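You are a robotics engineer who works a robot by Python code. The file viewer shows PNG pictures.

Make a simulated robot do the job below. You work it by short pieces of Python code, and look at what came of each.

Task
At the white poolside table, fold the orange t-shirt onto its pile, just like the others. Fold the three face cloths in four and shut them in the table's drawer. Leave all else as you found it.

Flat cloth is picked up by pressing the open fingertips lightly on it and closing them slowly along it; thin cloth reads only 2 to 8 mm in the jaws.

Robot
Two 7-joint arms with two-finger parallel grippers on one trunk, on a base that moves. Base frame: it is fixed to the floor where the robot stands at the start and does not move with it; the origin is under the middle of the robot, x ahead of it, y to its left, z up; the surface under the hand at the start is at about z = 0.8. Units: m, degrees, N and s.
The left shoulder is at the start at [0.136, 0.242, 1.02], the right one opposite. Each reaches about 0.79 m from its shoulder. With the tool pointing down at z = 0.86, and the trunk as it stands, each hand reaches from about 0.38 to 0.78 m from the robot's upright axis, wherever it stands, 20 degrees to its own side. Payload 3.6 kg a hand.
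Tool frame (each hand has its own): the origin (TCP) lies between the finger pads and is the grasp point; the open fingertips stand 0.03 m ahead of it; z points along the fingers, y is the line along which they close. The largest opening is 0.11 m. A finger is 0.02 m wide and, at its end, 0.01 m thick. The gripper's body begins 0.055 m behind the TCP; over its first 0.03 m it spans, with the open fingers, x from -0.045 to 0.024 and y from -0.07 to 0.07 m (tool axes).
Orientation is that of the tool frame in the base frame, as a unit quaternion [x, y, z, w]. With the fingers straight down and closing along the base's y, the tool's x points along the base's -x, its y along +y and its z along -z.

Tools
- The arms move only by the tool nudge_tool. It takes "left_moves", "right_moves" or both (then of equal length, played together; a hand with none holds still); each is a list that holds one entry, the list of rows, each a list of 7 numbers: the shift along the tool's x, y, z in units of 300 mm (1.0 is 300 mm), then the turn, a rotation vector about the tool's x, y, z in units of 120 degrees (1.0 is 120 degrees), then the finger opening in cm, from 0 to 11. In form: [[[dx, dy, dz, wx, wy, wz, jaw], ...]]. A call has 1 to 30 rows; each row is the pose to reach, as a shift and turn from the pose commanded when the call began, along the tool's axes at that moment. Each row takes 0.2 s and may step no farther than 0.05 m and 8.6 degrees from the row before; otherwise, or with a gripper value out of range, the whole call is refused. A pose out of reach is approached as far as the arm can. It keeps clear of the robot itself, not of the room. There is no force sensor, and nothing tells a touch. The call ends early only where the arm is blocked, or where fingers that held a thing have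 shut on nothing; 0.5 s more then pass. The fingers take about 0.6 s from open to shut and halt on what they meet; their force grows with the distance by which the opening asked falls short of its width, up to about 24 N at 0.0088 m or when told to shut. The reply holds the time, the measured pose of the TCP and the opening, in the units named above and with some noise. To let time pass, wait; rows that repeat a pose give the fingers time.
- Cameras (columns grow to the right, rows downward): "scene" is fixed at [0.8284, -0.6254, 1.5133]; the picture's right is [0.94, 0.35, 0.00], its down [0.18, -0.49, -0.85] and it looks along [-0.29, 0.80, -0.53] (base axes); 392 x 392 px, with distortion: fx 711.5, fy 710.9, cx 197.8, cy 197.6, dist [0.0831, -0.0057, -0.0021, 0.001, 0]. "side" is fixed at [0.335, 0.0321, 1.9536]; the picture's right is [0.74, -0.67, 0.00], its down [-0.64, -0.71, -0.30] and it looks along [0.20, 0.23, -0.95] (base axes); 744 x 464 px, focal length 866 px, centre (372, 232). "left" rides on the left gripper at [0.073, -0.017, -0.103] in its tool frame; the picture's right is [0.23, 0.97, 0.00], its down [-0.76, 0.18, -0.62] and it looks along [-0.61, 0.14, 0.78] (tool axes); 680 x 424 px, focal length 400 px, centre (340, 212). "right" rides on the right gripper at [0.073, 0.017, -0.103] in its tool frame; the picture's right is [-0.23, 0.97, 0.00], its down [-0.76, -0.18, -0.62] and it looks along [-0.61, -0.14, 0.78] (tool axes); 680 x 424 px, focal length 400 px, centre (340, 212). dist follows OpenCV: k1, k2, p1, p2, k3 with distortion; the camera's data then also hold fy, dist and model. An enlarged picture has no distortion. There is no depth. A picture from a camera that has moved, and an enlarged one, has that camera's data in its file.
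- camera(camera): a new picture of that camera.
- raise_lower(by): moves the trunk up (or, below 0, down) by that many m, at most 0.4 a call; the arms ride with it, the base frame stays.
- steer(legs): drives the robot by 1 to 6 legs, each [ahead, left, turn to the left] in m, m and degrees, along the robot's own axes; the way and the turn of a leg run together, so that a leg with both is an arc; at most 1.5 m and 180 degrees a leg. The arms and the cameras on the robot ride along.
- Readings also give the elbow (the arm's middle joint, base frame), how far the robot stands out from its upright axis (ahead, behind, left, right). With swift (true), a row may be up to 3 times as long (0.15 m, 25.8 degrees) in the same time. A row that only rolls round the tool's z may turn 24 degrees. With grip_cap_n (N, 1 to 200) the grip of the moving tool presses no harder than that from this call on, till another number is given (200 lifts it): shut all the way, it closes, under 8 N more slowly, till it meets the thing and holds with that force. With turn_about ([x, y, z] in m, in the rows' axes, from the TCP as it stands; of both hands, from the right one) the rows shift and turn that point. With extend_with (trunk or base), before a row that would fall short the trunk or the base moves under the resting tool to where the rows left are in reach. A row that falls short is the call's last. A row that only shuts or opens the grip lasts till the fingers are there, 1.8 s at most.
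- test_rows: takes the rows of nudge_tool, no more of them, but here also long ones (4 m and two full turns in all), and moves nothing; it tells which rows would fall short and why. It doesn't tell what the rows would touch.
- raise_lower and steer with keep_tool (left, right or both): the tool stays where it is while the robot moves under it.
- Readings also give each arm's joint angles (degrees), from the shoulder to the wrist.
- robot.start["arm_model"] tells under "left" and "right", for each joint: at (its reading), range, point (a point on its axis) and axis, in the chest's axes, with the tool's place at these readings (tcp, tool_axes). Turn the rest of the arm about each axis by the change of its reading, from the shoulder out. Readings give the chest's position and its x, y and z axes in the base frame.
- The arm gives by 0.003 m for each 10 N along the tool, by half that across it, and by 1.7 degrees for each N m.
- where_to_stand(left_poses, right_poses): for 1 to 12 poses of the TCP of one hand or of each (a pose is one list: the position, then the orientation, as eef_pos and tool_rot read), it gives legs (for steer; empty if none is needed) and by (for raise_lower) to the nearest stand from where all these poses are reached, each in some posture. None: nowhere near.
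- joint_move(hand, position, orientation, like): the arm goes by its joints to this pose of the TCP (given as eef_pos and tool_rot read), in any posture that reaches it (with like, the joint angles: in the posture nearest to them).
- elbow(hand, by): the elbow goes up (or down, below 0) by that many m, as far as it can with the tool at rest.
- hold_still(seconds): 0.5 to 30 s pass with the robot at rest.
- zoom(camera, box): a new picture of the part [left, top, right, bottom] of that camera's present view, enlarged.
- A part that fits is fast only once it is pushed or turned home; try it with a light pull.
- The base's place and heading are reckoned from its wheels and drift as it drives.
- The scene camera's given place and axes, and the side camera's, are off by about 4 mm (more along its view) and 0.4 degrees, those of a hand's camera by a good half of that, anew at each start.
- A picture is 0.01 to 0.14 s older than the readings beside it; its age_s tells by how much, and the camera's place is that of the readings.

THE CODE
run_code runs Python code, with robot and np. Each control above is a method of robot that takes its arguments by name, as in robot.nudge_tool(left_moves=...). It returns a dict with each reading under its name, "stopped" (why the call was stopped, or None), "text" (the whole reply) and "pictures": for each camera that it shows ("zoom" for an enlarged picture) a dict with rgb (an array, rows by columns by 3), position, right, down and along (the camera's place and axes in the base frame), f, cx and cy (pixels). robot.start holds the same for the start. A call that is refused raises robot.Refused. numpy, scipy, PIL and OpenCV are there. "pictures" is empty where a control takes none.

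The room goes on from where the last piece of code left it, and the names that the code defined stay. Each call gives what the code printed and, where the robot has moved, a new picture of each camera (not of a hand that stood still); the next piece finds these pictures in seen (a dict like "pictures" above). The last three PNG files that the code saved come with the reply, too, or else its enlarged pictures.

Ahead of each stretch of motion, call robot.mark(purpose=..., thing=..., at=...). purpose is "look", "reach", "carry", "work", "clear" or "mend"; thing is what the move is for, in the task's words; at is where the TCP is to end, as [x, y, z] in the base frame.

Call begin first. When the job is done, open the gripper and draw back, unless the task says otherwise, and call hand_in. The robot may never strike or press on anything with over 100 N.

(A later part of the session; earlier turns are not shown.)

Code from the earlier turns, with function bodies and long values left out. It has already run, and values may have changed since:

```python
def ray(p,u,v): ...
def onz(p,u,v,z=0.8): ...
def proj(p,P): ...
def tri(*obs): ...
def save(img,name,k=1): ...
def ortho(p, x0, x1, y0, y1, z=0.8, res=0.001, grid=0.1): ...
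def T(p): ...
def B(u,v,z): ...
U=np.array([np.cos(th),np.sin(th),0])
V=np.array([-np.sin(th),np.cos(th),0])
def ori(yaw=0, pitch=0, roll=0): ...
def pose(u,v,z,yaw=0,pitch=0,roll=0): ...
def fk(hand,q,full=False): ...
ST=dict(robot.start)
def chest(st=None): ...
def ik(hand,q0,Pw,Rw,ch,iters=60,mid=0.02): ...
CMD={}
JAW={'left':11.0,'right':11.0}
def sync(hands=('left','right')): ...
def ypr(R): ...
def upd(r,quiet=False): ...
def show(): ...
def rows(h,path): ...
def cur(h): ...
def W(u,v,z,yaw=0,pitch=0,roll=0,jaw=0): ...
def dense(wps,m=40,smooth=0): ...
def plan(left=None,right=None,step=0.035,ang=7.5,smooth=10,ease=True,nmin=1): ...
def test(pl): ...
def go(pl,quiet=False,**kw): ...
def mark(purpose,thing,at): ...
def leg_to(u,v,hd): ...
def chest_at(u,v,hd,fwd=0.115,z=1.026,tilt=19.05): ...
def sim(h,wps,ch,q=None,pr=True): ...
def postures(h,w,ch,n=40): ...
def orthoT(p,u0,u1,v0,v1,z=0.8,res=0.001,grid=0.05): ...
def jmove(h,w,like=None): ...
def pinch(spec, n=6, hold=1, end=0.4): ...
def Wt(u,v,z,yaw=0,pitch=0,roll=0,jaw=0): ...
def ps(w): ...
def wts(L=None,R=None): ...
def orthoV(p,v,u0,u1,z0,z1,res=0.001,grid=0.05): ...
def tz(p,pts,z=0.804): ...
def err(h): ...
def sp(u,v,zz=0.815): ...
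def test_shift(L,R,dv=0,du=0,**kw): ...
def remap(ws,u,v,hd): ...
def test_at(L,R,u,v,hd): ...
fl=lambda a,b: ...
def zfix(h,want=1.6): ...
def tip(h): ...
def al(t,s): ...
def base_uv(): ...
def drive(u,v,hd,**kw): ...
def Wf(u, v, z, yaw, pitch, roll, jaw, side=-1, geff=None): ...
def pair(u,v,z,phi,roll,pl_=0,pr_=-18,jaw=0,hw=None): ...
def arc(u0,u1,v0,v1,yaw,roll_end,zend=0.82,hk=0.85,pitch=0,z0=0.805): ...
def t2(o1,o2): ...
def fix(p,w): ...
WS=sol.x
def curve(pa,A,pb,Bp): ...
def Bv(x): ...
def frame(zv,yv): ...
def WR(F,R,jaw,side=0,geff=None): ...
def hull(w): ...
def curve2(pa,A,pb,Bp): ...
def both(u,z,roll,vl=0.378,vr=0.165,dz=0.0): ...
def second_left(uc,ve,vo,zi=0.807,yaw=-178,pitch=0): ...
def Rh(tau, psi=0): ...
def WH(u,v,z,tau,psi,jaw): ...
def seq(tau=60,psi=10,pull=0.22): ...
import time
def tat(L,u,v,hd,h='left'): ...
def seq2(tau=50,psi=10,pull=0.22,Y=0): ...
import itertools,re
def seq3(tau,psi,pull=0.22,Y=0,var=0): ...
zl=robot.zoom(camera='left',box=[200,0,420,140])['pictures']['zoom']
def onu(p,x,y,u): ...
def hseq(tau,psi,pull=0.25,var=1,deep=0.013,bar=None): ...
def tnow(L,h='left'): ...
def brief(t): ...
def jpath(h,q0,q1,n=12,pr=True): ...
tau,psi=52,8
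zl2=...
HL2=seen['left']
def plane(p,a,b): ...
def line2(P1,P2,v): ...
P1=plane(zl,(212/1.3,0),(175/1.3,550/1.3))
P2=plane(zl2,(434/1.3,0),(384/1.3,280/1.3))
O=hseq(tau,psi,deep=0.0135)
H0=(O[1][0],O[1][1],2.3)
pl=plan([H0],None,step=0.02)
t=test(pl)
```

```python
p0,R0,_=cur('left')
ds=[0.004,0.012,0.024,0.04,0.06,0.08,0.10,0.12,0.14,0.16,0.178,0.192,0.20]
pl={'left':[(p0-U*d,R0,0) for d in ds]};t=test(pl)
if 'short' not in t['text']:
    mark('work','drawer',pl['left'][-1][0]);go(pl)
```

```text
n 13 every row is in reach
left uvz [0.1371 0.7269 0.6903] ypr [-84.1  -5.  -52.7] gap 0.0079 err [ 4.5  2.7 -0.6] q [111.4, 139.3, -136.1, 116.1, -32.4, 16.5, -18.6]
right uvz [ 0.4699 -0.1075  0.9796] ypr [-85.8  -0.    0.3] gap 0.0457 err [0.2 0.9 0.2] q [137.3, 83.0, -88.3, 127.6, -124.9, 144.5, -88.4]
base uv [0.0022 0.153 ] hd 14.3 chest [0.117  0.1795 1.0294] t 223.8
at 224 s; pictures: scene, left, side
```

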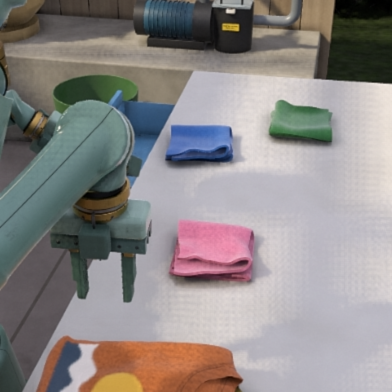

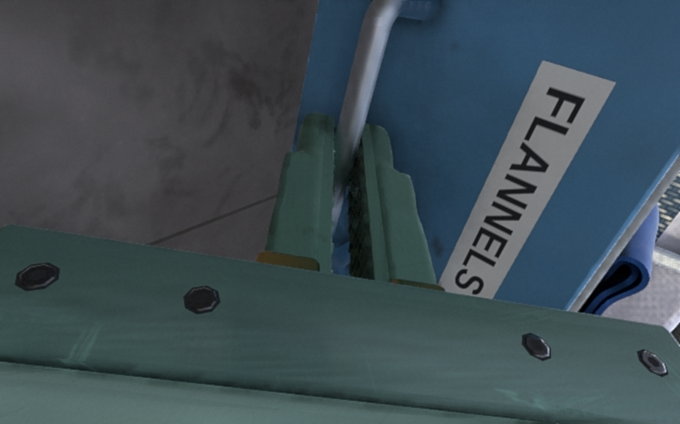

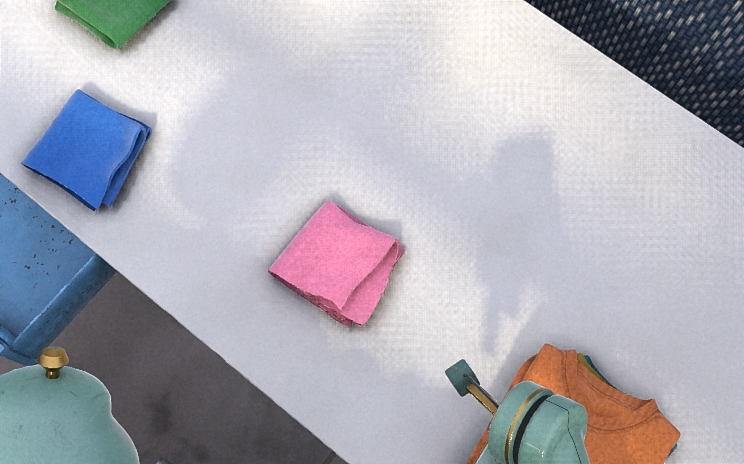

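```python
zs2=robot.zoom(camera='side',box=[0,160,320,380])['pictures']['zoom'];save(zs2['rgb'],'a.png',1.3)
zc=robot.zoom(camera='scene',box=[90,70,200,180])['pictures']['zoom'];save(zc['rgb'],'b.png',2)
print([ (k,v) for k,v in ST.items() if 'stop' in k], ST['text'][:1500])
```

```text
[('stopped', None), ('stopped in row 12 (right hand)', 'the held thing left the tool; the commanded pose is now the measured one')] time_s: 223.8
left_eef_pos: [0.0165, 0.7395, 0.6903]
left_tool_rot: [0.558, 0.7, 0.376, 0.238]
left_finger_gap: 0.0079
left_joint angles: [111.4, 139.3, -136.1, 116.1, -32.4, 16.5, -18.6]
left_elbow: [-0.2861, 0.5352, 0.9921]
right_eef_pos: [0.4811, -0.0293, 0.9796]
right_tool_rot: [0.618, 0.786, -0.002, -0.002]
right_finger_gap: 0.0457
right_joint angles: [137.3, 83.0, -88.3, 127.6, -124.9, 144.5, -88.4]
right_elbow: [0.3761, -0.2751, 1.0561]
left joints allow a turn about the tool's z of: [170.0, -290.0]
trunk travel left (down, up): [-0.142, 0.621]
robot x, y, heading: [-0.0228, 0.1513, 23.7]
stands out: [0.45, 0.32, 0.63, 0.61]
chest position: [0.0861, 0.1962, 1.0294]
chest axes: [[0.8665, 0.3807, -0.3228], [-0.4023, 0.9155, -0.0002], [0.2955, 0.1301, 0.9465]]
at 224 s; pictures: a.png, b.png
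```

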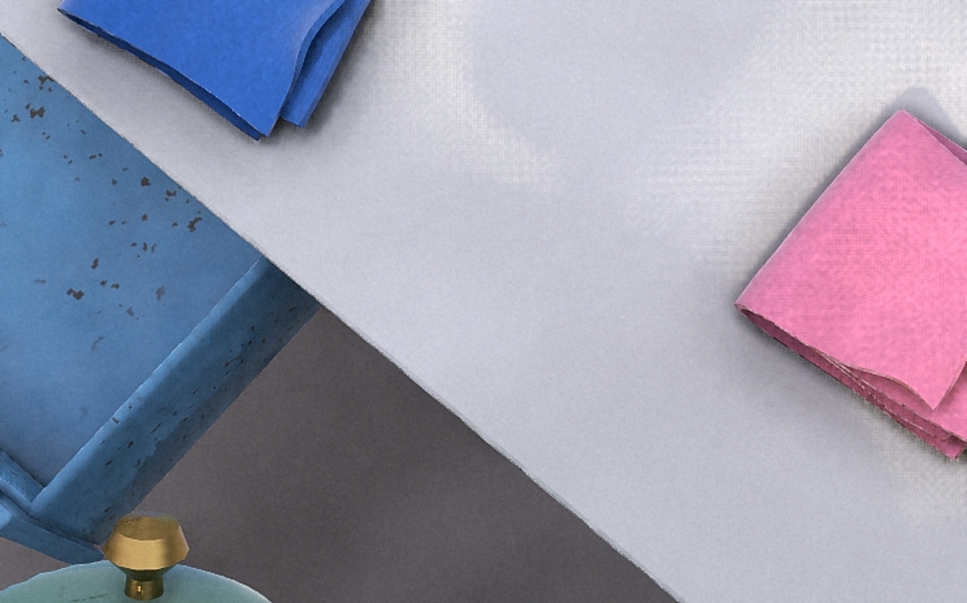

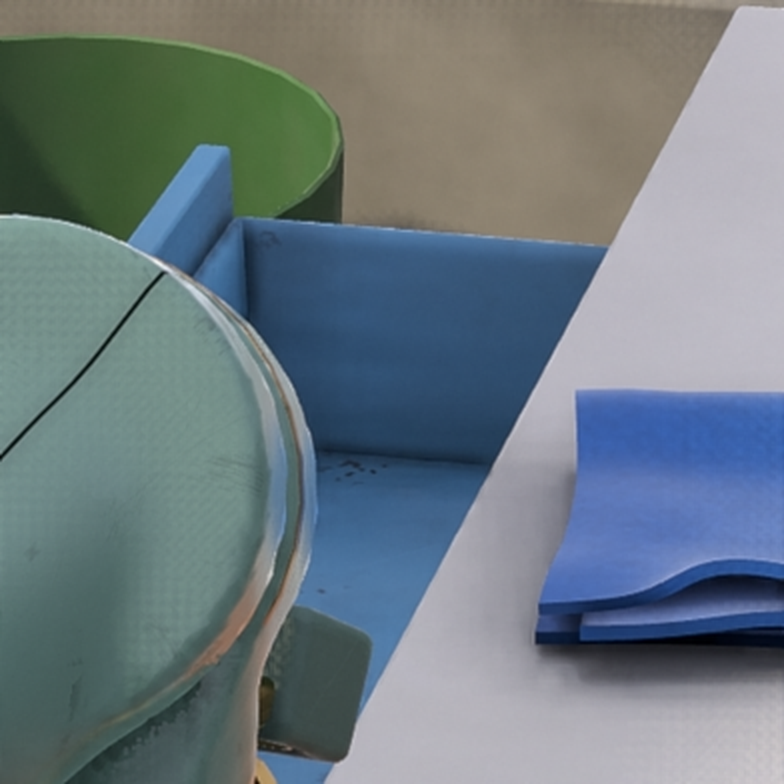

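```python
print(T(np.array(ST['left_eef_pos'])),T(CMD['left'][0]),ST['time_s'])
zcf=fix(zc,WS)
# scene: far (left) wall: top inner corner, floor line, front panel top
for nm,(x,y) in dict(wall_top_corner=(243,221),panel_top_inner=(229,148),panel_top_outer=(198,146)).items():
    for u in((0.203,) if nm=='wall_top_corner' else (0.19,) if nm=='panel_top_inner' else (0.172,)):
        print(nm,onu(zcf,x/2,y/2,u).round(3))
def onv(p,x,y,v):
    o,d=ray(p,x,y);o=T(o);d=T(d);return o+d*(v-o[1])/d[1]
for v in(0.90,0.92,0.94):
    print(v,'top',onv(zcf,243/2,221/2,v).round(3),onv(zcf,605/2,246/2,v).round(3),'floor',onv(zcf,317/2,451/2,v).round(3),onv(zcf,488/2,463/2,v).round(3))
print('panel top',T(onz(zcf,229/2,148/2,0.766)).round(3),T(onz(zcf,198/2,146/2,0.766)).round(3))
for z in(0.73,0.74):
    print(z,'right wall top inner',T(onz(zs2,262/1.3,258/1.3,z)).round(3),T(onz(zs2,45/1.3,487/1.3,z)).round(3))
print('right wall bottom outer',T(onz(zs2,322/1.3,306/1.3,0.64)).round(3))
print('panel corner',T(onz(zs2,10/1.3,515/1.3,0.766)).round(3))
```

```text
[0.1371 0.7269 0.6903] [0.1325 0.7242 0.6909] 223.8
wall_top_corner [0.203 0.935 0.746]
panel_top_inner [0.19  0.965 0.762]
panel_top_outer [0.172 0.984 0.754]
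0.9 top [0.213 0.9   0.762] [0.349 0.9   0.763] floor [0.237 0.9   0.671] [0.302 0.9   0.671]
0.92 top [0.207 0.92  0.753] [0.344 0.92  0.753] floor [0.231 0.92  0.661] [0.297 0.92  0.661]
0.94 top [0.201 0.94  0.744] [0.34  0.94  0.744] floor [0.225 0.94  0.65 ] [0.292 0.94  0.651]
panel top [0.193 0.956 0.766] [0.181 0.956 0.766]
0.73 right wall top inner [0.359 0.518 0.73 ] [0.199 0.519 0.73 ]
0.74 right wall top inner [0.359 0.513 0.74 ] [0.2   0.514 0.74 ]
right wall bottom outer [0.362 0.51  0.64 ]
panel corner [0.182 0.506 0.766]
at 224 s; pictures: none, as the robot has not moved
```

```python
p1,R1,_=cur('left')
for d in(0.04,0.06,0.08,0.10): print(d,brief(tnow([(p1-U*d/2,R1,0),(p1-U*d,R1,0)])))
u_a=T(np.array(ST['left_eef_pos']))[0]
mark('work','drawer',p1-U*0.06)
go({'left':[(p1-U*0.003,R1,0),(p1-U*0.007,R1,0)]})
print('moved',u_a-T(np.array(ST['left_eef_pos']))[0])
```

```text
0.04 ok
0.06 ok
0.08 ok
0.1 ok
left uvz [0.1299 0.727  0.6905] ypr [-83.8  -5.  -52.7] gap 0.0079 err [ 4.4  2.8 -0.4] q [111.3, 140.5, -135.9, 115.8, -32.7, 17.9, -19.6]
right uvz [ 0.4699 -0.1075  0.9796] ypr [-85.8  -0.    0.3] gap 0.0457 err [0.2 0.9 0.2] q [137.3, 83.0, -88.3, 127.6, -124.9, 144.5, -88.4]
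base uv [0.0022 0.153 ] hd 14.3 chest [0.117  0.1795 1.0293] t 224.5
moved 0.007167988309651097
at 225 s; pictures: scene, left, side
```

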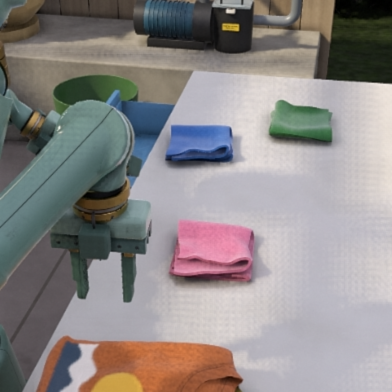

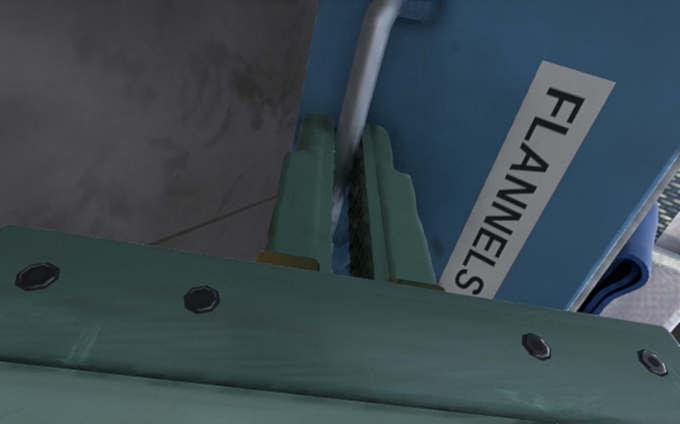

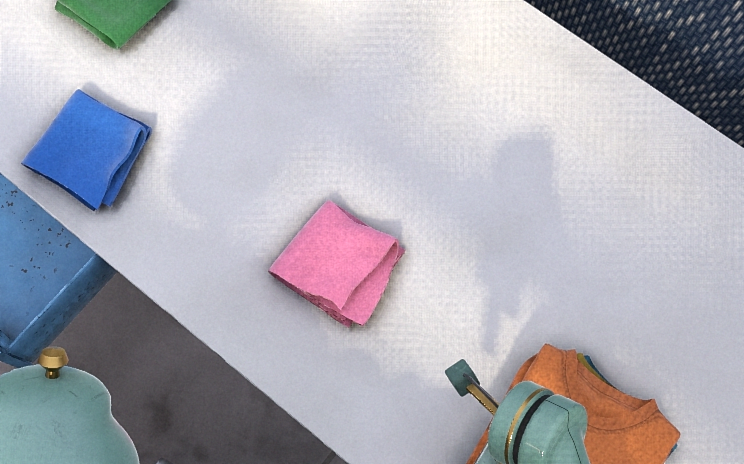

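```python
p1,R1,_=cur('left')
pl={'left':[(p1-U*d+V*0.001,R1,0) for d in(0.006,0.016,0.027,0.038,0.046,0.05)]};t=test(pl)
if 'short' not in t['text']:
    go(pl)
print(T(np.array(ST['left_eef_pos'])))
```

```text
n 6 every row is in reach
left uvz [0.0811 0.7275 0.6904] ypr [-84.   -4.9 -52.7] gap 0.0079 err [ 5.6  2.3 -0.5] q [109.4, 146.2, -134.8, 111.9, -30.3, 28.2, -30.5]
right uvz [ 0.47   -0.1076  0.9794] ypr [-85.8  -0.    0.3] gap 0.0457 err [0.4 0.7 0. ] q [137.4, 83.0, -88.3, 127.6, -125.0, 144.6, -88.4]
base uv [0.0022 0.153 ] hd 14.3 chest [0.1174 0.1794 1.0289] t 226.0
[0.0811 0.7275 0.6904]
at 226 s; pictures: scene, left, side
```

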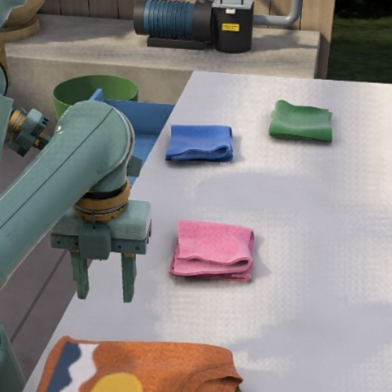

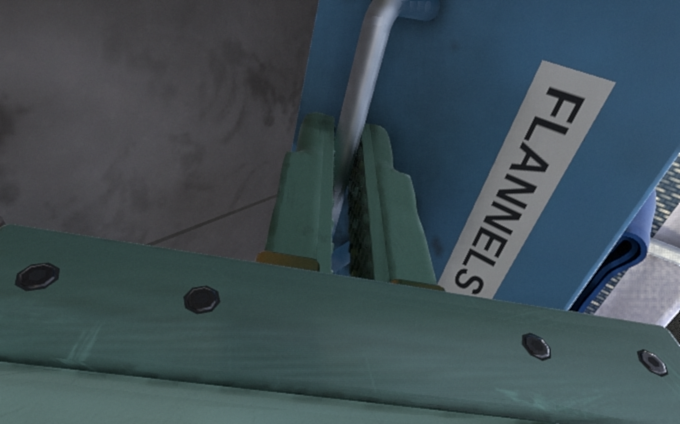

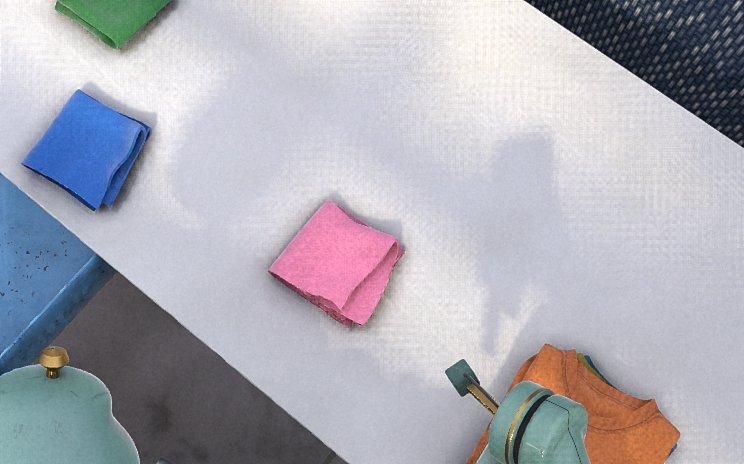

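```python
sd=seen['side'];sc=fix(seen['scene'],WS)
print('blue');tz(sd,[(80,90),(23,162)],0.818);tz(sd,[(97,209),(151,127)],0.815)
print('pink');tz(sd,[(331,200),(269,270)],0.818);tz(sd,[(352,326),(404,250)],0.806)
print('green');tz(sd,[(118,49),(176,0),(55,8)],0.815);tz(sc,[(271,134),(331,141),(331,110),(276,104)],0.812)
def load_seq(Y):
    s=1 if Y==0 else -1
    S={}
    S['blue']=[Wt(0.47,0.655,0.86,Y,0,s*10,4),Wt(0.47,0.645,0.81,Y,0,s*14,4),Wt(0.44,0.66,0.94,Y,0,s*14,0),Wt(0.27,0.70,0.92,Y,0,s*14,0),Wt(0.26,0.70,0.78,Y,0,s*14,0),Wt(0.26,0.78,0.67,Y,0,s*18,0),Wt(0.28,0.78,0.84,Y,0,s*10,4)]
    S['green']=[Wt(0.47,0.70,0.88,Y,0,0,4),Wt(0.685,0.67,0.81,Y,s*15,-s*14,4),Wt(0.62,0.72,0.94,Y,s*15,-s*14,4),Wt(0.27,0.86,0.92,Y,0,-s*14,4),Wt(0.26,0.88,0.78,Y,0,-s*14,4),Wt(0.26,0.8,0.67,Y,0,-s*18,4),Wt(0.28,0.78,0.84,Y,0,-s*5,4)]
    S['pink']=[Wt(0.47,0.62,0.88,Y,0,0,4),Wt(0.565,0.26,0.81,Y,0,s*14,4),Wt(0.54,0.3,0.94,Y,0,s*14,4),Wt(0.45,0.58,0.94,Y,0,s*14,4),Wt(0.27,0.64,0.92,Y,0,s*14,4),Wt(0.26,0.60,0.78,Y,0,s*14,4),Wt(0.26,0.67,0.67,Y,0,s*18,0),Wt(0.26,0.70,0.84,Y,0,s*10,4)]
    return S
Hn=T(np.array(ST['left_eef_pos']));zt=T(Rh(52,8).apply([0,0,1]))
t0=time.time();RES=[]
rs=np.random.default_rng(1)
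for i in range(90):
    ta=rs.uniform(25,70);pa=rs.uniform(-35,35);va=rs.uniform(0.70,0.84)
    tb=rs.uniform(0,60);pb=rs.uniform(-35,35);vb=rs.uniform(0.70,0.86);zb=rs.uniform(0.83,0.90);ub=rs.uniform(0.2,0.3)
    Rt=[WH(*(Hn-0.035*zt),52,8,3),WH(0.075,va,0.82,ta,pa,4),WH(ub,vb,zb,tb,pb,4)]
    t=tnow(Rt)
    if 'short' in t: continue
    o=[]
    for Y in(0,-180):
        S=load_seq(Y);t=tnow(Rt+S['blue'][:2]+S['pink'][:2]);o.append(brief(t))
    RES.append(((ta,pa,va,tb,pb,vb,zb,ub),o))
    if 'ok' in o: print(np.round(RES[-1][0],2),o)
    if time.time()-t0>150:break
print(len(RES),i,time.time()-t0)
from collections import Counter
print(Counter(x[:22] for r in RES for x in r[1]))
```

```text
blue
(80, 90) [0.5219 0.6705 0.818 ]
(23, 162) [0.3908 0.6537 0.818 ]
(97, 209) [0.4059 0.5243 0.815 ]
(151, 127) [0.5441 0.5513 0.815 ]
pink
(331, 200) [0.6194 0.2779 0.818 ]
(269, 270) [0.4888 0.2792 0.818 ]
(352, 326) [0.5013 0.1444 0.806 ]
(404, 250) [0.6289 0.1556 0.806 ]
green
(118, 49) [0.6058 0.6759 0.815 ]
(176, 0) [0.7209 0.6656 0.815 ]
(55, 8) [0.5967 0.7982 0.815 ]
(271, 134) [0.6153 0.6724 0.812 ]
(331, 141) [0.746 0.66  0.812]
(331, 110) [0.7418 0.8226 0.812 ]
(276, 104) [0.6116 0.8361 0.812 ]
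[ 49.73 -33.07   0.81  32.29 -11.92   0.83   0.85   0.25] ['7 joint 2, 7 at its end  0.321', 'ok']
[53.86 24.68  0.78 15.61 23.79  0.78  0.87  0.28] ['ok', 'ok']
[ 62.6  -15.27   0.73  38.36  21.35   0.85   0.84   0.25] ['ok', 'ok']
[ 37.77 -13.01   0.74  34.6   33.02   0.82   0.89   0.28] ['ok', 'ok']
[42.55 33.23  0.79 41.62  1.51  0.75  0.86  0.29] ['7 joint 1, 2 at its end  0.152', 'ok']
[50.29 -7.86  0.81 36.31 25.29  0.82  0.87  0.23] ['ok', '7 joint 1, 2 at its end  0.152']
[ 26.53 -21.92   0.79  34.23 -23.9    0.85   0.84   0.25] ['7 joint 2, 7 at its end  0.321', 'ok']
[ 62.18 -30.67   0.71  57.79  17.74   0.75   0.84   0.24] ['ok', 'ok']
[ 45.97 -28.55   0.79  36.98 -32.75   0.83   0.89   0.29] ['7 joint 5, 7 at its end  0.071', 'ok']
[ 52.91 -17.5    0.76  56.82  10.42   0.79   0.83   0.21] ['ok', '7 joint 1, 2 at its end  0.152']
[ 28.08 -29.4    0.74  34.58  21.38   0.74   0.85   0.28] ['ok', 'ok']
[ 58.57 -26.12   0.81  49.88 -22.55   0.8    0.84   0.22] ['7 joint 2, 7 at its end  0.321', 'ok']
[ 62.49 -31.38   0.82  48.76  29.68   0.81   0.84   0.24] ['ok', 'ok']
[30.51 32.61  0.8  49.98 -9.98  0.85  0.89  0.3 ] ['ok', '7 joint 1, 2 at its end  0.152']
[46.27 21.    0.79 33.75 25.89  0.73  0.84  0.24] ['ok', 'ok']
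[ 63.52 -19.53   0.72  54.93 -23.99   0.82   0.85   0.24] ['7 joint 2, 7 at its end  0.321', 'ok']
[ 57.27 -12.59   0.8   32.32  27.14   0.82   0.86   0.25] ['ok', 'ok']
[43.62 13.08  0.75 36.41 16.    0.72  0.85  0.29] ['ok', 'ok']
[68.47 34.47  0.71 49.59 30.47  0.84  0.88  0.27] ['4 joint 2, 5 at its end  0.219', 'ok']
[ 35.65 -32.55   0.81  57.02 -19.16   0.73   0.85   0.21] ['7 joint 2, 7 at its end  0.321', 'ok']
[54.24 -9.2   0.78 54.35 25.31  0.85  0.9   0.26] ['ok', '7 joint 1, 2 at its end  0.152']
[ 47.6  -32.37   0.71  31.44  24.92   0.77   0.83   0.22] ['ok', 'ok']
[ 48.85  -3.86   0.78  48.85 -19.78   0.78   0.84   0.25] ['7 joint 2, 7 at its end  0.321', 'ok']
78 89 49.35195207595825
Counter({'7 joint 1, 2 at its en': 64, '7 joint 2, 7 at its en': 54, 'ok': 33, '4 joint 2 at its end  ': 2, '7 joint 5, 7 at its en': 1, '4 joint 2, 5 at its en': 1, '4 joint 2, 4, 5 at its': 1})
at 226 s; pictures: scene, side
```

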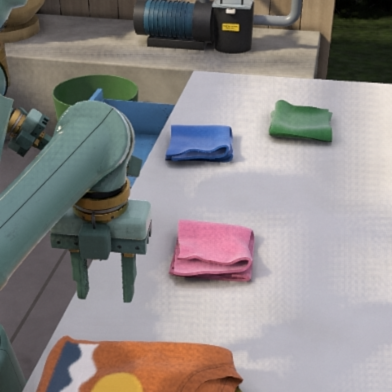

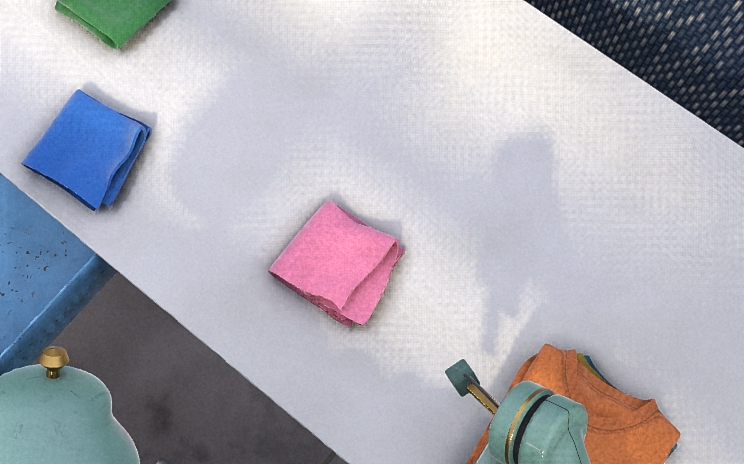

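```python
def EW(c,d,off,z,Y,pitch,roll,jaw,geff=None,dy=0):
    # fold-edge pose: c edge midpoint (u,v); d=+1 fold on the +v side; inner finger 'off' inside the edge; roll>0 points the fingers at the packet; pitch>0 points them to +u
    s=1 if Y==0 else -1;a=np.radians(dy);n=d*np.array([-np.sin(a),np.cos(a)]);q=np.array(c)-n*off
    return Wf(q[0],q[1],z,Y+dy,s*pitch,s*d*roll,jaw,-s*d,geff)
CB=(0.465,0.657)
sync(('left',))
out=[]
for (ta,pa,va,tb,pb,vb,zb,ub) in [(46,10,0.76,34,24,0.76,0.85,0.26),(44,13,0.75,36,16,0.73,0.85,0.28),(50,0,0.75,35,22,0.78,0.85,0.26),(50,-12,0.76,33,25,0.80,0.86,0.26),(46,20,0.78,30,25,0.75,0.85,0.25),(40,-12,0.74,33,25,0.76,0.86,0.27)]:
    for Y in(0,-180):
        Rt=[WH(*(Hn-0.035*zt),52,8,3),WH(0.07,va,0.82,ta,pa,4),WH(ub,vb,zb,tb,pb,4),EW(CB,1,0.025,0.875,Y,0,8,4.4,dy=7)]
        JAW['left']=2.5
        pl=plan(Rt,None,step=0.045,smooth=12);JAW['left']=0
        S=load_seq(Y);n=len(pl['left'])
        P=pl['left'] if n<=22 else pl['left'][::-1][::2][::-1]
        print((ta,pa,va,tb,pb,vb),Y,n,[brief(tnow(P+S[k])) for k in('blue','green','pink')])
```

```text
(46, 10, 0.76, 34, 24, 0.76) 0 21 ['ok', '23 joint 1, 2 at its end  0.043', '23 joint 1, 2 at its end  0.151']
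(46, 10, 0.76, 34, 24, 0.76) -180 21 ['ok', '23 joint 1, 2 at its end  0.043', '23 joint 1, 2 at its end  0.15']
(44, 13, 0.75, 36, 16, 0.73) 0 22 ['ok', '24 joint 1, 2 at its end  0.043', '24 joint 1, 2 at its end  0.151']
(44, 13, 0.75, 36, 16, 0.73) -180 21 ['ok', '23 joint 1, 2 at its end  0.043', '23 joint 1, 2 at its end  0.15']
(50, 0, 0.75, 35, 22, 0.78) 0 22 ['ok', '24 joint 1, 2 at its end  0.043', '24 joint 1, 2 at its end  0.151']
(50, 0, 0.75, 35, 22, 0.78) -180 21 ['ok', '23 joint 1, 2 at its end  0.043', '23 joint 1, 2 at its end  0.15']
(50, -12, 0.76, 33, 25, 0.8) 0 22 ['ok', '24 joint 1, 2 at its end  0.043', '24 joint 1, 2 at its end  0.151']
(50, -12, 0.76, 33, 25, 0.8) -180 21 ['ok', '23 joint 1, 2 at its end  0.043', '23 joint 1, 2 at its end  0.15']
(46, 20, 0.78, 30, 25, 0.75) 0 21 ['ok', '23 joint 1, 2 at its end  0.043', '23 joint 1, 2 at its end  0.151']
(46, 20, 0.78, 30, 25, 0.75) -180 21 ['25 joint 5 at its end  0.032', '23 joint 1, 2 at its end  0.043', '23 joint 1, 2 at its end  0.15']
(40, -12, 0.74, 33, 25, 0.76) 0 22 ['ok', '24 joint 1, 2 at its end  0.043', '24 joint 1, 2 at its end  0.151']
(40, -12, 0.74, 33, 25, 0.76) -180 21 ['25 joint 5 at its end  0.032', '23 joint 1, 2 at its end  0.043', '23 joint 1, 2 at its end  0.15']
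at 226 s; pictures: scene, side
```

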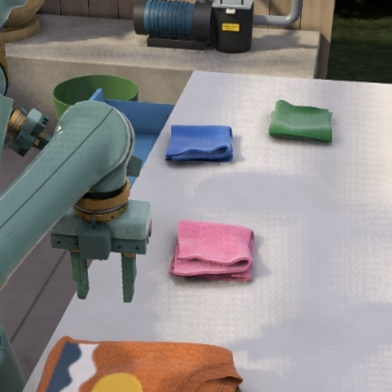

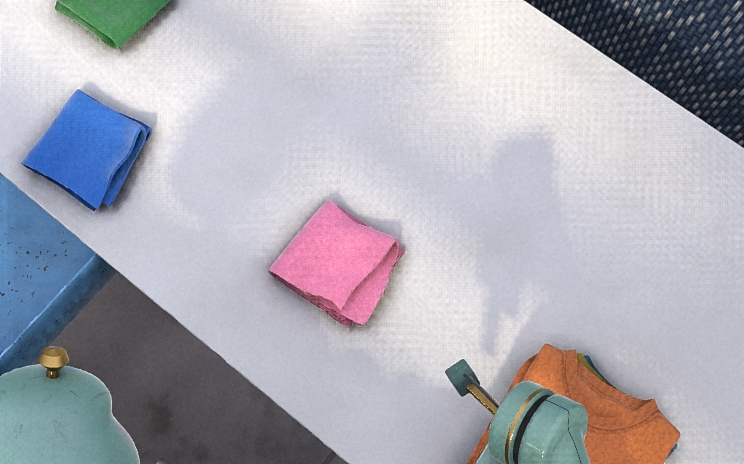

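```python
def retreat(x,Y):
    ta,pa,va,tb,pb,vb,zb,ub=x
    Rt=[WH(*(Hn-0.035*zt),52,8,3),WH(0.07,va,0.82,ta,pa,4),WH(ub,vb,zb,tb,pb,4),EW(CB,1,0.025,0.875,Y,0,8,4.4,dy=7)]
    JAW['left']=2.5;pl=plan(Rt,None,step=0.045,smooth=12);JAW['left']=0
    return pl
t0=time.time();RES=[]
rs=np.random.default_rng(2)
while time.time()-t0<170:
    x=(rs.uniform(35,70),rs.uniform(-30,25),rs.uniform(0.70,0.80),rs.uniform(25,70),rs.uniform(-25,30),rs.uniform(0.66,0.82),rs.uniform(0.84,0.89),rs.uniform(0.24,0.36))
    Y=[0,-180][rs.integers(2)]
    P=retreat(x,Y)['left']
    if len(P)>27: continue
    b=brief(tnow(P+load_seq(Y)['pink'][:2]));RES.append((x,Y,len(P),b))
    if b=='ok': print(np.round(x,2),Y,len(P))
print(len(RES),Counter(re.sub(r'^\d+ ','',r[3])[:18] for r in RES))
```

```text
[50.98 19.38  0.78 42.33 28.55  0.75  0.88  0.29] 0 22
[ 56.47 -14.3    0.79  68.28 -21.73   0.69   0.87   0.33] -180 22
[41.47 -4.88  0.77 65.65 22.68  0.79  0.84  0.36] 0 24
[68.35 12.71  0.71 61.63 25.47  0.79  0.86  0.28] 0 23
[58.01 13.54  0.7  25.69 24.05  0.8   0.85  0.35] 0 23
[59.79 12.27  0.75 29.31 19.63  0.71  0.85  0.32] 0 23
[59.22 -1.35  0.72 55.72 24.28  0.78  0.89  0.31] 0 23
[ 47.87 -22.19   0.79  48.15 -21.34   0.82   0.87   0.29] -180 21
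[ 55.63 -20.06   0.72  66.81  11.45   0.78   0.85   0.33] 0 25
[56.31 16.67  0.74 63.03 22.37  0.8   0.86  0.35] -180 24
[43.35 19.24  0.75 55.64 11.49  0.69  0.89  0.34] -180 23
[ 37.97 -16.23   0.76  62.32 -19.36   0.73   0.87   0.31] -180 21
[ 61.83 -10.33   0.78  57.68   9.96   0.68   0.86   0.35] 0 24
[42.69  9.57  0.79 53.5  27.59  0.79  0.86  0.28] 0 22
[67.22  2.27  0.72 57.97 -0.09  0.69  0.86  0.31] 0 24
[45.92 10.38  0.71 54.42 28.51  0.81  0.85  0.35] -180 24
[45.56 21.77  0.77 57.25  6.15  0.68  0.85  0.35] 0 24
[65.13 17.39  0.72 36.79  6.34  0.74  0.84  0.33] -180 21
[ 35.99 -15.3    0.76  68.54 -23.7    0.77   0.89   0.36] -180 22
[ 47.25 -14.53   0.73  68.98  19.96   0.82   0.88   0.36] 0 25
[60.9  -6.93  0.71 57.38 23.18  0.7   0.86  0.34] -180 23
[62.24 14.03  0.75 63.7   0.6   0.73  0.87  0.3 ] 0 24
[ 62.5  -11.98   0.71  59.7   27.01   0.8    0.84   0.3 ] 0 23
[ 68.24 -14.04   0.79  44.03 -24.43   0.81   0.85   0.25] -180 20
[37.41 14.69  0.71 59.91 14.05  0.74  0.86  0.25] -180 21
[67.89  5.15  0.72 32.61 26.13  0.76  0.88  0.33] 0 23
[41.19  8.9   0.74 43.06 26.29  0.74  0.84  0.28] 0 22
[ 41.   -11.45   0.73  58.73 -18.78   0.8    0.85   0.27] -180 20
[58.03 22.55  0.77 28.   29.51  0.81  0.85  0.26] -180 21
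[ 65.22 -17.15   0.79  63.54 -12.72   0.78   0.89   0.35] -180 23
[60.09 -5.73  0.77 59.57 19.36  0.78  0.85  0.32] 0 23
[45.68 22.6   0.79 63.56 20.71  0.8   0.84  0.35] 0 24
[ 65.34 -19.73   0.79  54.59 -12.85   0.8    0.84   0.31] -180 22
[ 63.42 -16.21   0.79  50.06  16.32   0.71   0.84   0.32] 0 24
[60.19  7.69  0.72 64.93 11.72  0.69  0.88  0.34] 0 24
[64.42 18.45  0.78 48.12 22.05  0.77  0.88  0.32] 0 23
[51.29 11.06  0.71 65.22 26.84  0.8   0.87  0.24] 0 22
[ 66.16 -18.35   0.7   46.22  25.49   0.76   0.85   0.25] 0 24
[65.42 23.11  0.74 28.76 13.38  0.74  0.87  0.35] 0 23
[63.34 21.33  0.8  48.51 17.35  0.75  0.85  0.36] 0 24
[69.67  2.71  0.72 61.29 26.39  0.8   0.87  0.35] -180 24
[ 45.11 -17.17   0.71  69.13  18.98   0.82   0.87   0.28] 0 24
[40.51 12.66  0.7  54.21  3.67  0.7   0.85  0.29] 0 23
[35.43 14.76  0.73 39.91 17.35  0.72  0.86  0.29] 0 22
[69.36 12.25  0.71 33.81 12.29  0.73  0.85  0.29] -180 21
[64.63  9.48  0.71 61.65  9.96  0.7   0.84  0.3 ] -180 22
[ 38.74   3.22   0.75  55.81 -20.11   0.8    0.86   0.32] -180 21
[ 51.05 -27.51   0.79  62.58  -5.23   0.78   0.84   0.35] -180 23
[ 60.53 -28.05   0.78  47.43 -18.45   0.8    0.86   0.27] -180 21
[66.73 11.11  0.72 62.46 10.75  0.79  0.89  0.26] 0 23
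[ 63.92 -13.14   0.7   49.47  27.25   0.81   0.85   0.29] 0 23
[ 38.   -26.85   0.75  67.37  19.57   0.81   0.85   0.35] 0 26
[ 58.15  12.88   0.76  69.66 -17.77   0.81   0.85   0.34] -180 22
[68.42 21.62  0.77 63.3  20.09  0.73  0.89  0.33] -180 24
[49.14 16.15  0.76 61.84  8.75  0.75  0.86  0.35] 0 24
[48.04 17.26  0.73 66.94 24.85  0.75  0.88  0.36] -180 24
[67.09 -6.38  0.74 65.03 28.14  0.8   0.88  0.27] 0 23
[60.13  5.94  0.74 64.88 29.42  0.8   0.84  0.26] 0 22
[ 64.45 -29.8    0.74  53.43 -19.06   0.75   0.86   0.3 ] -180 22
[65.43 -8.51  0.73 65.5   5.53  0.68  0.86  0.31] 0 24
[ 35.5  -27.12   0.8   49.36 -22.99   0.79   0.86   0.34] -180 22
[ 59.25 -10.18   0.73  65.72  25.53   0.82   0.89   0.32] 0 24
[ 61.45 -13.92   0.73  64.35   7.76   0.72   0.87   0.28] 0 24
[69.83  2.87  0.72 54.94 -1.42  0.67  0.86  0.28] 0 23
[69.91 19.63  0.75 48.3  29.77  0.8   0.87  0.32] -180 24
[49.9  22.06  0.77 38.59 25.38  0.79  0.87  0.32] 0 23
[54.05  6.05  0.71 50.44 25.35  0.81  0.85  0.33] 0 23
[65.71 14.44  0.71 65.72 -2.5   0.76  0.88  0.32] 0 25
[49.73  7.03  0.7  65.74 -7.02  0.68  0.87  0.34] 0 25
[55.92  8.64  0.72 35.24 14.7   0.7   0.86  0.36] 0 23
[ 51.78 -23.29   0.79  64.01  11.6    0.72   0.84   0.35] 0 26
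[68.96 10.81  0.74 46.24 10.23  0.71  0.86  0.32] 0 23
[67.67 -2.7   0.75 60.53 14.38  0.77  0.86  0.31] 0 23
[ 37.87   2.16   0.8   61.46 -14.07   0.81   0.85   0.25] -180 20
[44.91 13.49  0.71 56.65 20.79  0.81  0.87  0.28] 0 22
[37.26 18.53  0.75 59.54  3.85  0.72  0.87  0.34] 0 24
[ 39.6  -18.12   0.77  55.25 -24.08   0.7    0.84   0.33] -180 21
[35.2  18.88  0.74 38.31 13.15  0.77  0.87  0.31] -180 21
[57.68 22.14  0.79 65.9  28.06  0.77  0.85  0.26] 0 22
[ 68.07 -23.29   0.79  52.4   27.68   0.75   0.85   0.26] 0 25
[52.03  4.32  0.78 62.14 10.99  0.72  0.85  0.26] 0 23
[ 59.77 -25.48   0.79  49.94 -20.15   0.75   0.86   0.34] -180 22
882 Counter({'joint 1, 2 at its ': 493, 'joint 1, 7 at its ': 228, 'ok': 82, 'joint 4 at its end': 58, 'joint 2, 4 at its ': 11, 'joint 2, 5 at its ': 10})
at 226 s; pictures: scene, side
```

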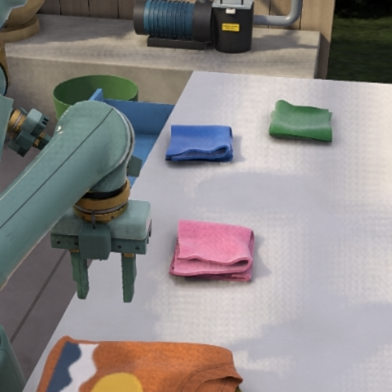

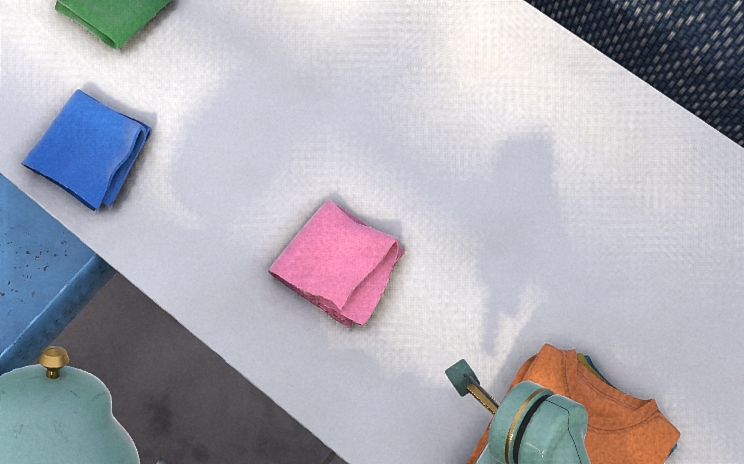

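```python
def clear(P):
    m=[]
    for w in P:
        H=hull(w);d=[]
        for h in H:
            d.append(min(np.hypot(max(0.12-h[0],h[0]-0.155,0),max(h[2]-0.766,0)), np.hypot(max(0.367-h[0],0),max(h[2]-0.801,0.775-h[2],0))))
        m.append(min(d))
    return np.round(m,3)
for x in [(58,12,0.73,56,18,0.73,0.86,0.32),(56,12,0.73,50,20,0.73,0.86,0.32),(55,10,0.73,58,14,0.72,0.86,0.31),(58,14,0.73,58,22,0.75,0.86,0.32)]:
    s=''
    for k in range(8):
        xx=np.array(x)+(0 if k==0 else 1)*rs.normal(size=8)*[2,2,0.006,2,2,0.006,0.004,0.006]
        P=retreat(xx,0)['left'];s+='o' if brief(tnow(P+load_seq(0)['pink'][:2]))=='ok' else '-'
    P=retreat(x,0)['left'];S=load_seq(0)
    print(x,len(P),s,[brief(tnow(P+S[k][:30-len(P)])) for k in('blue','green','pink')])
print(clear(P))
```

```text
(58, 12, 0.73, 56, 18, 0.73, 0.86, 0.32) 23 oooooooo ['27 joint 5 at its end  0.039', 'ok', 'ok']
(56, 12, 0.73, 50, 20, 0.73, 0.86, 0.32) 23 oooooooo ['27 joint 5 at its end  0.039', 'ok', 'ok']
(55, 10, 0.73, 58, 14, 0.72, 0.86, 0.31) 23 oooooooo ['27 joint 5 at its end  0.039', 'ok', 'ok']
(58, 14, 0.73, 58, 22, 0.75, 0.86, 0.32) 23 oooooooo ['27 joint 1, 5 at its end  0.032', 'ok', 'ok']
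[0.018 0.02  0.033 0.016 0.023 0.038 0.044 0.069 0.052 0.035 0.028 0.028
 0.031 0.033 0.037 0.041 0.045 0.05  0.055 0.061 0.065 0.066 0.066]
at 226 s; pictures: scene, side
```

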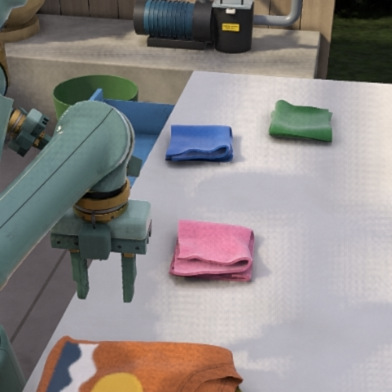

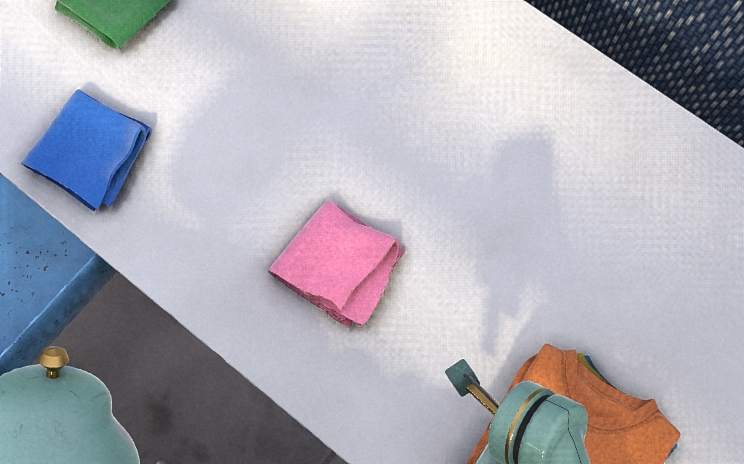

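```python
x=(56,12,0.73,52,20,0.735,0.865,0.32)
ta,pa,va,tb,pb,vb,zb,ub=x
Rt=[WH(*(Hn-0.04*zt),52,8,3),WH(0.06,va,0.825,ta,pa,4),WH(ub,vb,zb,tb,pb,4),EW(CB,1,0.025,0.872,0,0,8,4.4,dy=7)]
JAW['left']=2.3;pl=plan(Rt,None,step=0.045,smooth=12);JAW['left']=0
p0,R0,_=cur('left');pl['left']=[(p0,R0,2.3)]+pl['left'];P=pl['left']
print(clear(P))
ov=[h[2] for w in P for h in hull(w) if h[0]>0.385 and h[1]<0.68];print('lowest over blue',min(ov))
b=brief(tnow(P+load_seq(0)['pink'][:2]));print(len(P),b)
if b=='ok' and min(ov)>0.845:
    mark('reach','blue face cloth',EW(CB,1,0.03,0.813,0,0,11,4.4,dy=7)[0]);go(pl)
```

```text
[0.001 0.019 0.026 0.036 0.03  0.026 0.04  0.054 0.069 0.064 0.043 0.033
 0.031 0.033 0.035 0.038 0.042 0.046 0.05  0.055 0.06  0.063 0.063 0.063]
lowest over blue 0.8412508475544386
24 ok
at 226 s; pictures: scene, side
```

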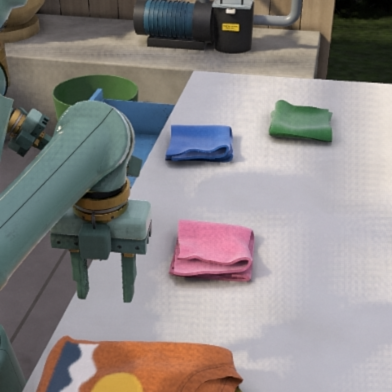

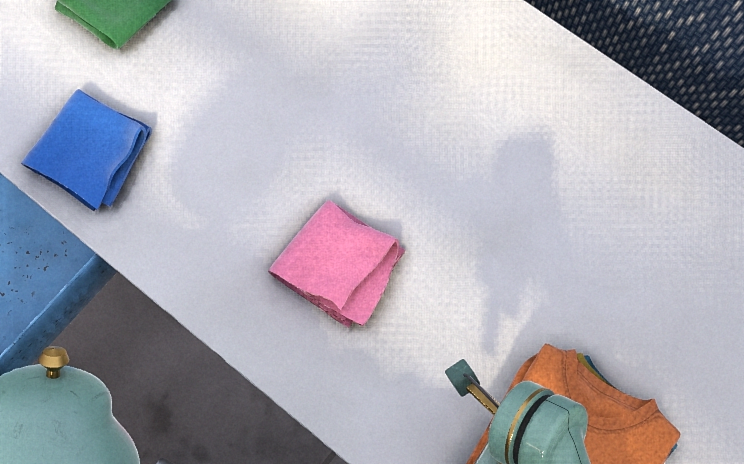

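```python
CMD['left']=(p1-U*0.05+V*0.001,R1)
Hc=T(CMD['left'][0]);print(Hc,Hn)
Rt=[WH(*(Hc-0.04*zt),52,8,3),WH(0.06,va,0.825,ta,pa,4),WH(ub,0.74,0.877,54,21,4),EW(CB,1,0.025,0.872,0,0,8,4.4,dy=7)]
JAW['left']=2.1;pl=plan(Rt,None,step=0.045,smooth=12);JAW['left']=0
p0,R0,_=cur('left');pl['left']=[(p0,R0,2.1)]+pl['left'];P=pl['left']
print(clear(P))
ov=[h[2] for w in P for h in hull(w) if h[0]>0.385 and h[1]<0.68];print('lowest over blue',min(ov))
b=brief(tnow(P+load_seq(0)['pink'][:2]));print(len(P),b)
if b=='ok' and min(ov)>0.845:
    mark('reach','blue face cloth',EW(CB,1,0.03,0.813,0,0,11,4.4,dy=7)[0]);go(pl)
```

```text
[0.0755 0.7252 0.6909] [0.0811 0.7275 0.6904]
[0.007 0.025 0.03  0.038 0.031 0.029 0.044 0.059 0.075 0.068 0.049 0.041
 0.039 0.041 0.042 0.044 0.047 0.05  0.054 0.057 0.061 0.064 0.064 0.063]
lowest over blue 0.8502972735285257
24 ok
left uvz [0.4656 0.6577 0.8984] ypr [7.2 0.  7.8] gap 0.0428 err [ 0.7 -0.3 -0.2] q [115.8, 61.8, -87.7, 87.8, 140.0, -117.8, 59.7]
right uvz [ 0.4695 -0.1077  0.9797] ypr [-85.8  -0.1   0.2] gap 0.0457 err [-0.1  0.6  0.3] q [137.7, 82.9, -88.2, 127.6, -125.1, 145.1, -88.7]
base uv [0.0022 0.153 ] hd 14.3 chest [0.1171 0.1794 1.0276] t 231.5
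at 232 s; pictures: scene, left, side
```

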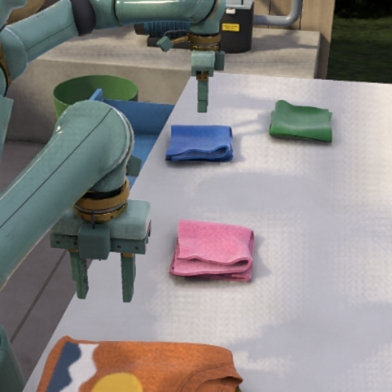

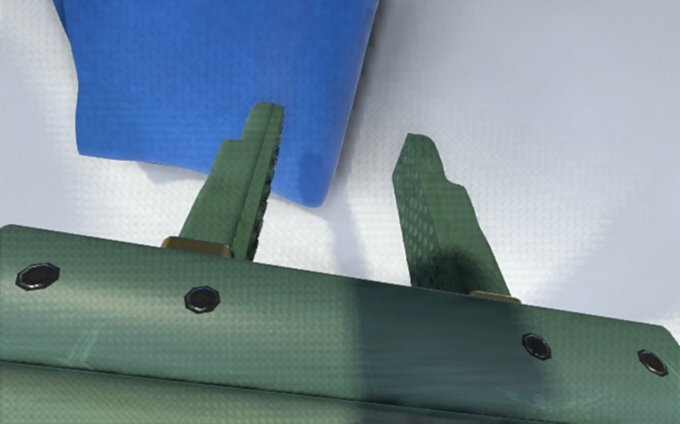

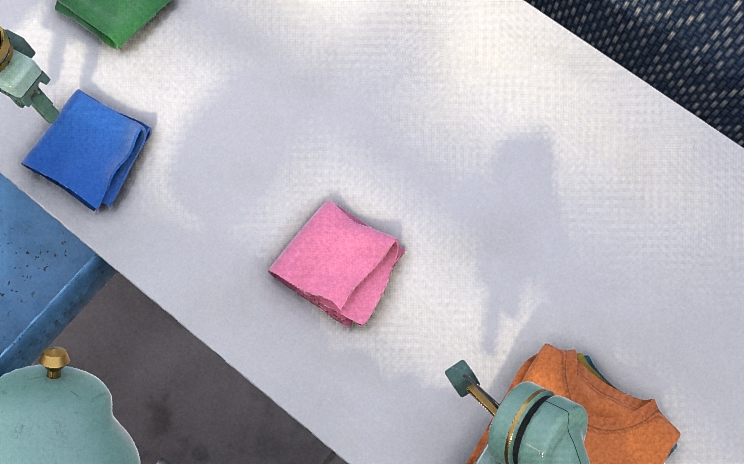

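```python
HL=seen['left']
for z in(0.812,0.818): tz(HL,[(324,204),(352,100),(378,0),(79,154)],z)
print(t2((HL,320,207),(seen['side'],23,162)))
zz=robot.zoom(camera='scene',box=[155,105,245,175])['pictures']['zoom'];save(zz['rgb'],'a.png',2)
def grasp_seq(c,d,Y=0,pitch=0,dy=0,zi=0.8135,off=0.033):
    A=[EW(c,d,off,zi+0.02,Y,pitch,10,4.4,dy=dy),EW(c,d,off,zi+0.002,Y,pitch,11,4.4,dy=dy)]
    C=[EW(c,d,off,zi,Y,pitch,r,g,max(g,1.6),dy) for g,r in((3.8,12.5),(3.2,14),(2.6,16),(2.0,18),(1.3,20),(0,20.5))]
    return A,C
A,C=grasp_seq(CB,1,dy=7)
for w in A+C: print(hull(w)[:4].round(4).tolist())
```

```text
(324, 204) [0.5354 0.6606 0.812 ]
(352, 100) [0.4694 0.6527 0.812 ]
(378, 0) [0.4242 0.6468 0.812 ]
(79, 154) [0.5657 0.5138 0.812 ]
(324, 204) [0.5309 0.6601 0.818 ]
(352, 100) [0.467  0.6524 0.818 ]
(378, 0) [0.4233 0.6468 0.818 ]
(79, 154) [0.5602 0.518  0.818 ]
(array([0.4064, 0.6199, 0.9402]), array([0.0394, 0.0394]))
[[0.4801, 0.6157, 0.8352], [0.4725, 0.6782, 0.8241], [0.4603, 0.6133, 0.8352], [0.4526, 0.6758, 0.8241]]
[[0.4801, 0.6157, 0.8174], [0.4725, 0.6781, 0.8052], [0.4603, 0.6133, 0.8174], [0.4526, 0.6756, 0.8052]]
[[0.4801, 0.6158, 0.8157], [0.4732, 0.672, 0.8031], [0.4603, 0.6133, 0.8157], [0.4534, 0.6695, 0.8031]]
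[[0.4801, 0.6158, 0.8159], [0.474, 0.6659, 0.8033], [0.4603, 0.6134, 0.8159], [0.4541, 0.6635, 0.8033]]
[[0.4801, 0.6159, 0.8163], [0.4747, 0.6598, 0.8036], [0.4603, 0.6135, 0.8163], [0.4549, 0.6574, 0.8036]]
[[0.4801, 0.616, 0.8166], [0.4755, 0.6538, 0.8042], [0.4603, 0.6136, 0.8166], [0.4556, 0.6513, 0.8042]]
[[0.4799, 0.6175, 0.8164], [0.4761, 0.6483, 0.8051], [0.4601, 0.6151, 0.8164], [0.4563, 0.6459, 0.8051]]
[[0.4792, 0.6236, 0.8142], [0.4769, 0.6422, 0.8072], [0.4593, 0.6212, 0.8142], [0.457, 0.6398, 0.8072]]
at 232 s; pictures: a.png
```

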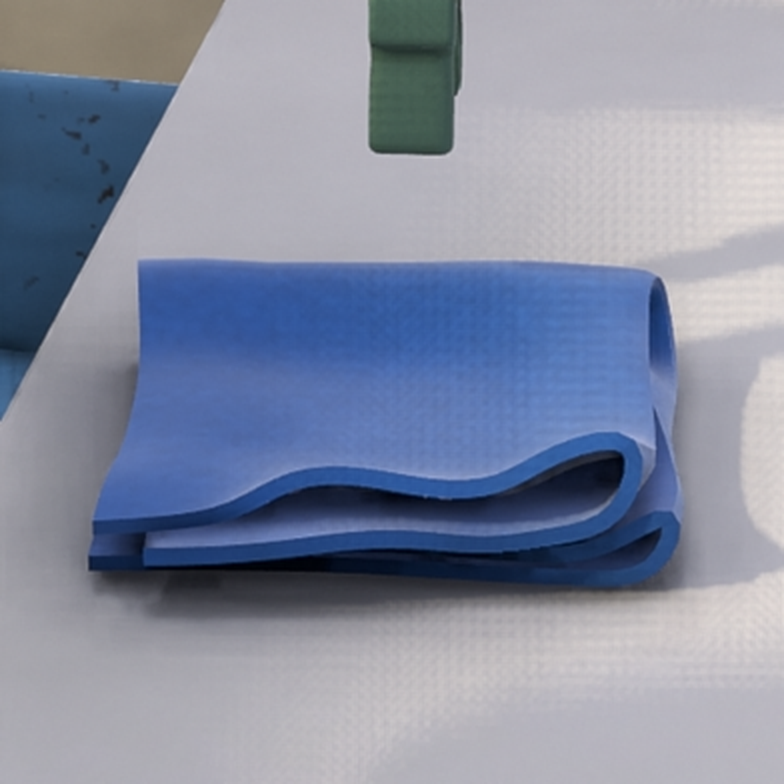

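```python
CB=(0.467,0.6525)
A,C=grasp_seq(CB,1,dy=7,off=0.032)
pl=plan(A,None,step=0.022);t=test({'left':pl['left']+C})
if 'short' not in t['text']:
    go(pl,True);print('err',err('left'))
    save(robot.camera(camera='left')['pictures']['left']['rgb'],'a.png',1)
    mark('reach','blue face cloth',C[-1][0])
    go({'left':C+[C[-1]]})
    zz=robot.zoom(camera='scene',box=[155,95,245,175])['pictures']['zoom'];save(zz['rgb'],'b.png',2)
```

```text
n 10 every row is in reach
err 0.948982394854081
left uvz [0.4683 0.6402 0.8408] ypr [ 7.1  0.2 20.6] gap 0.0137 err [-0.5  1.6  2. ] q [104.1, 63.2, -83.7, 85.5, 140.4, -104.4, 47.3]
right uvz [ 0.469  -0.1082  0.9799] ypr [-85.8  -0.2   0.1] gap 0.0457 err [-0.6  0.2  0.5] q [137.7, 82.9, -88.2, 127.6, -125.1, 145.0, -88.7]
base uv [0.0022 0.153 ] hd 14.3 chest [0.1166 0.1791 1.0277] t 234.5
at 234 s; pictures: scene, left, side, a.png, b.png
```

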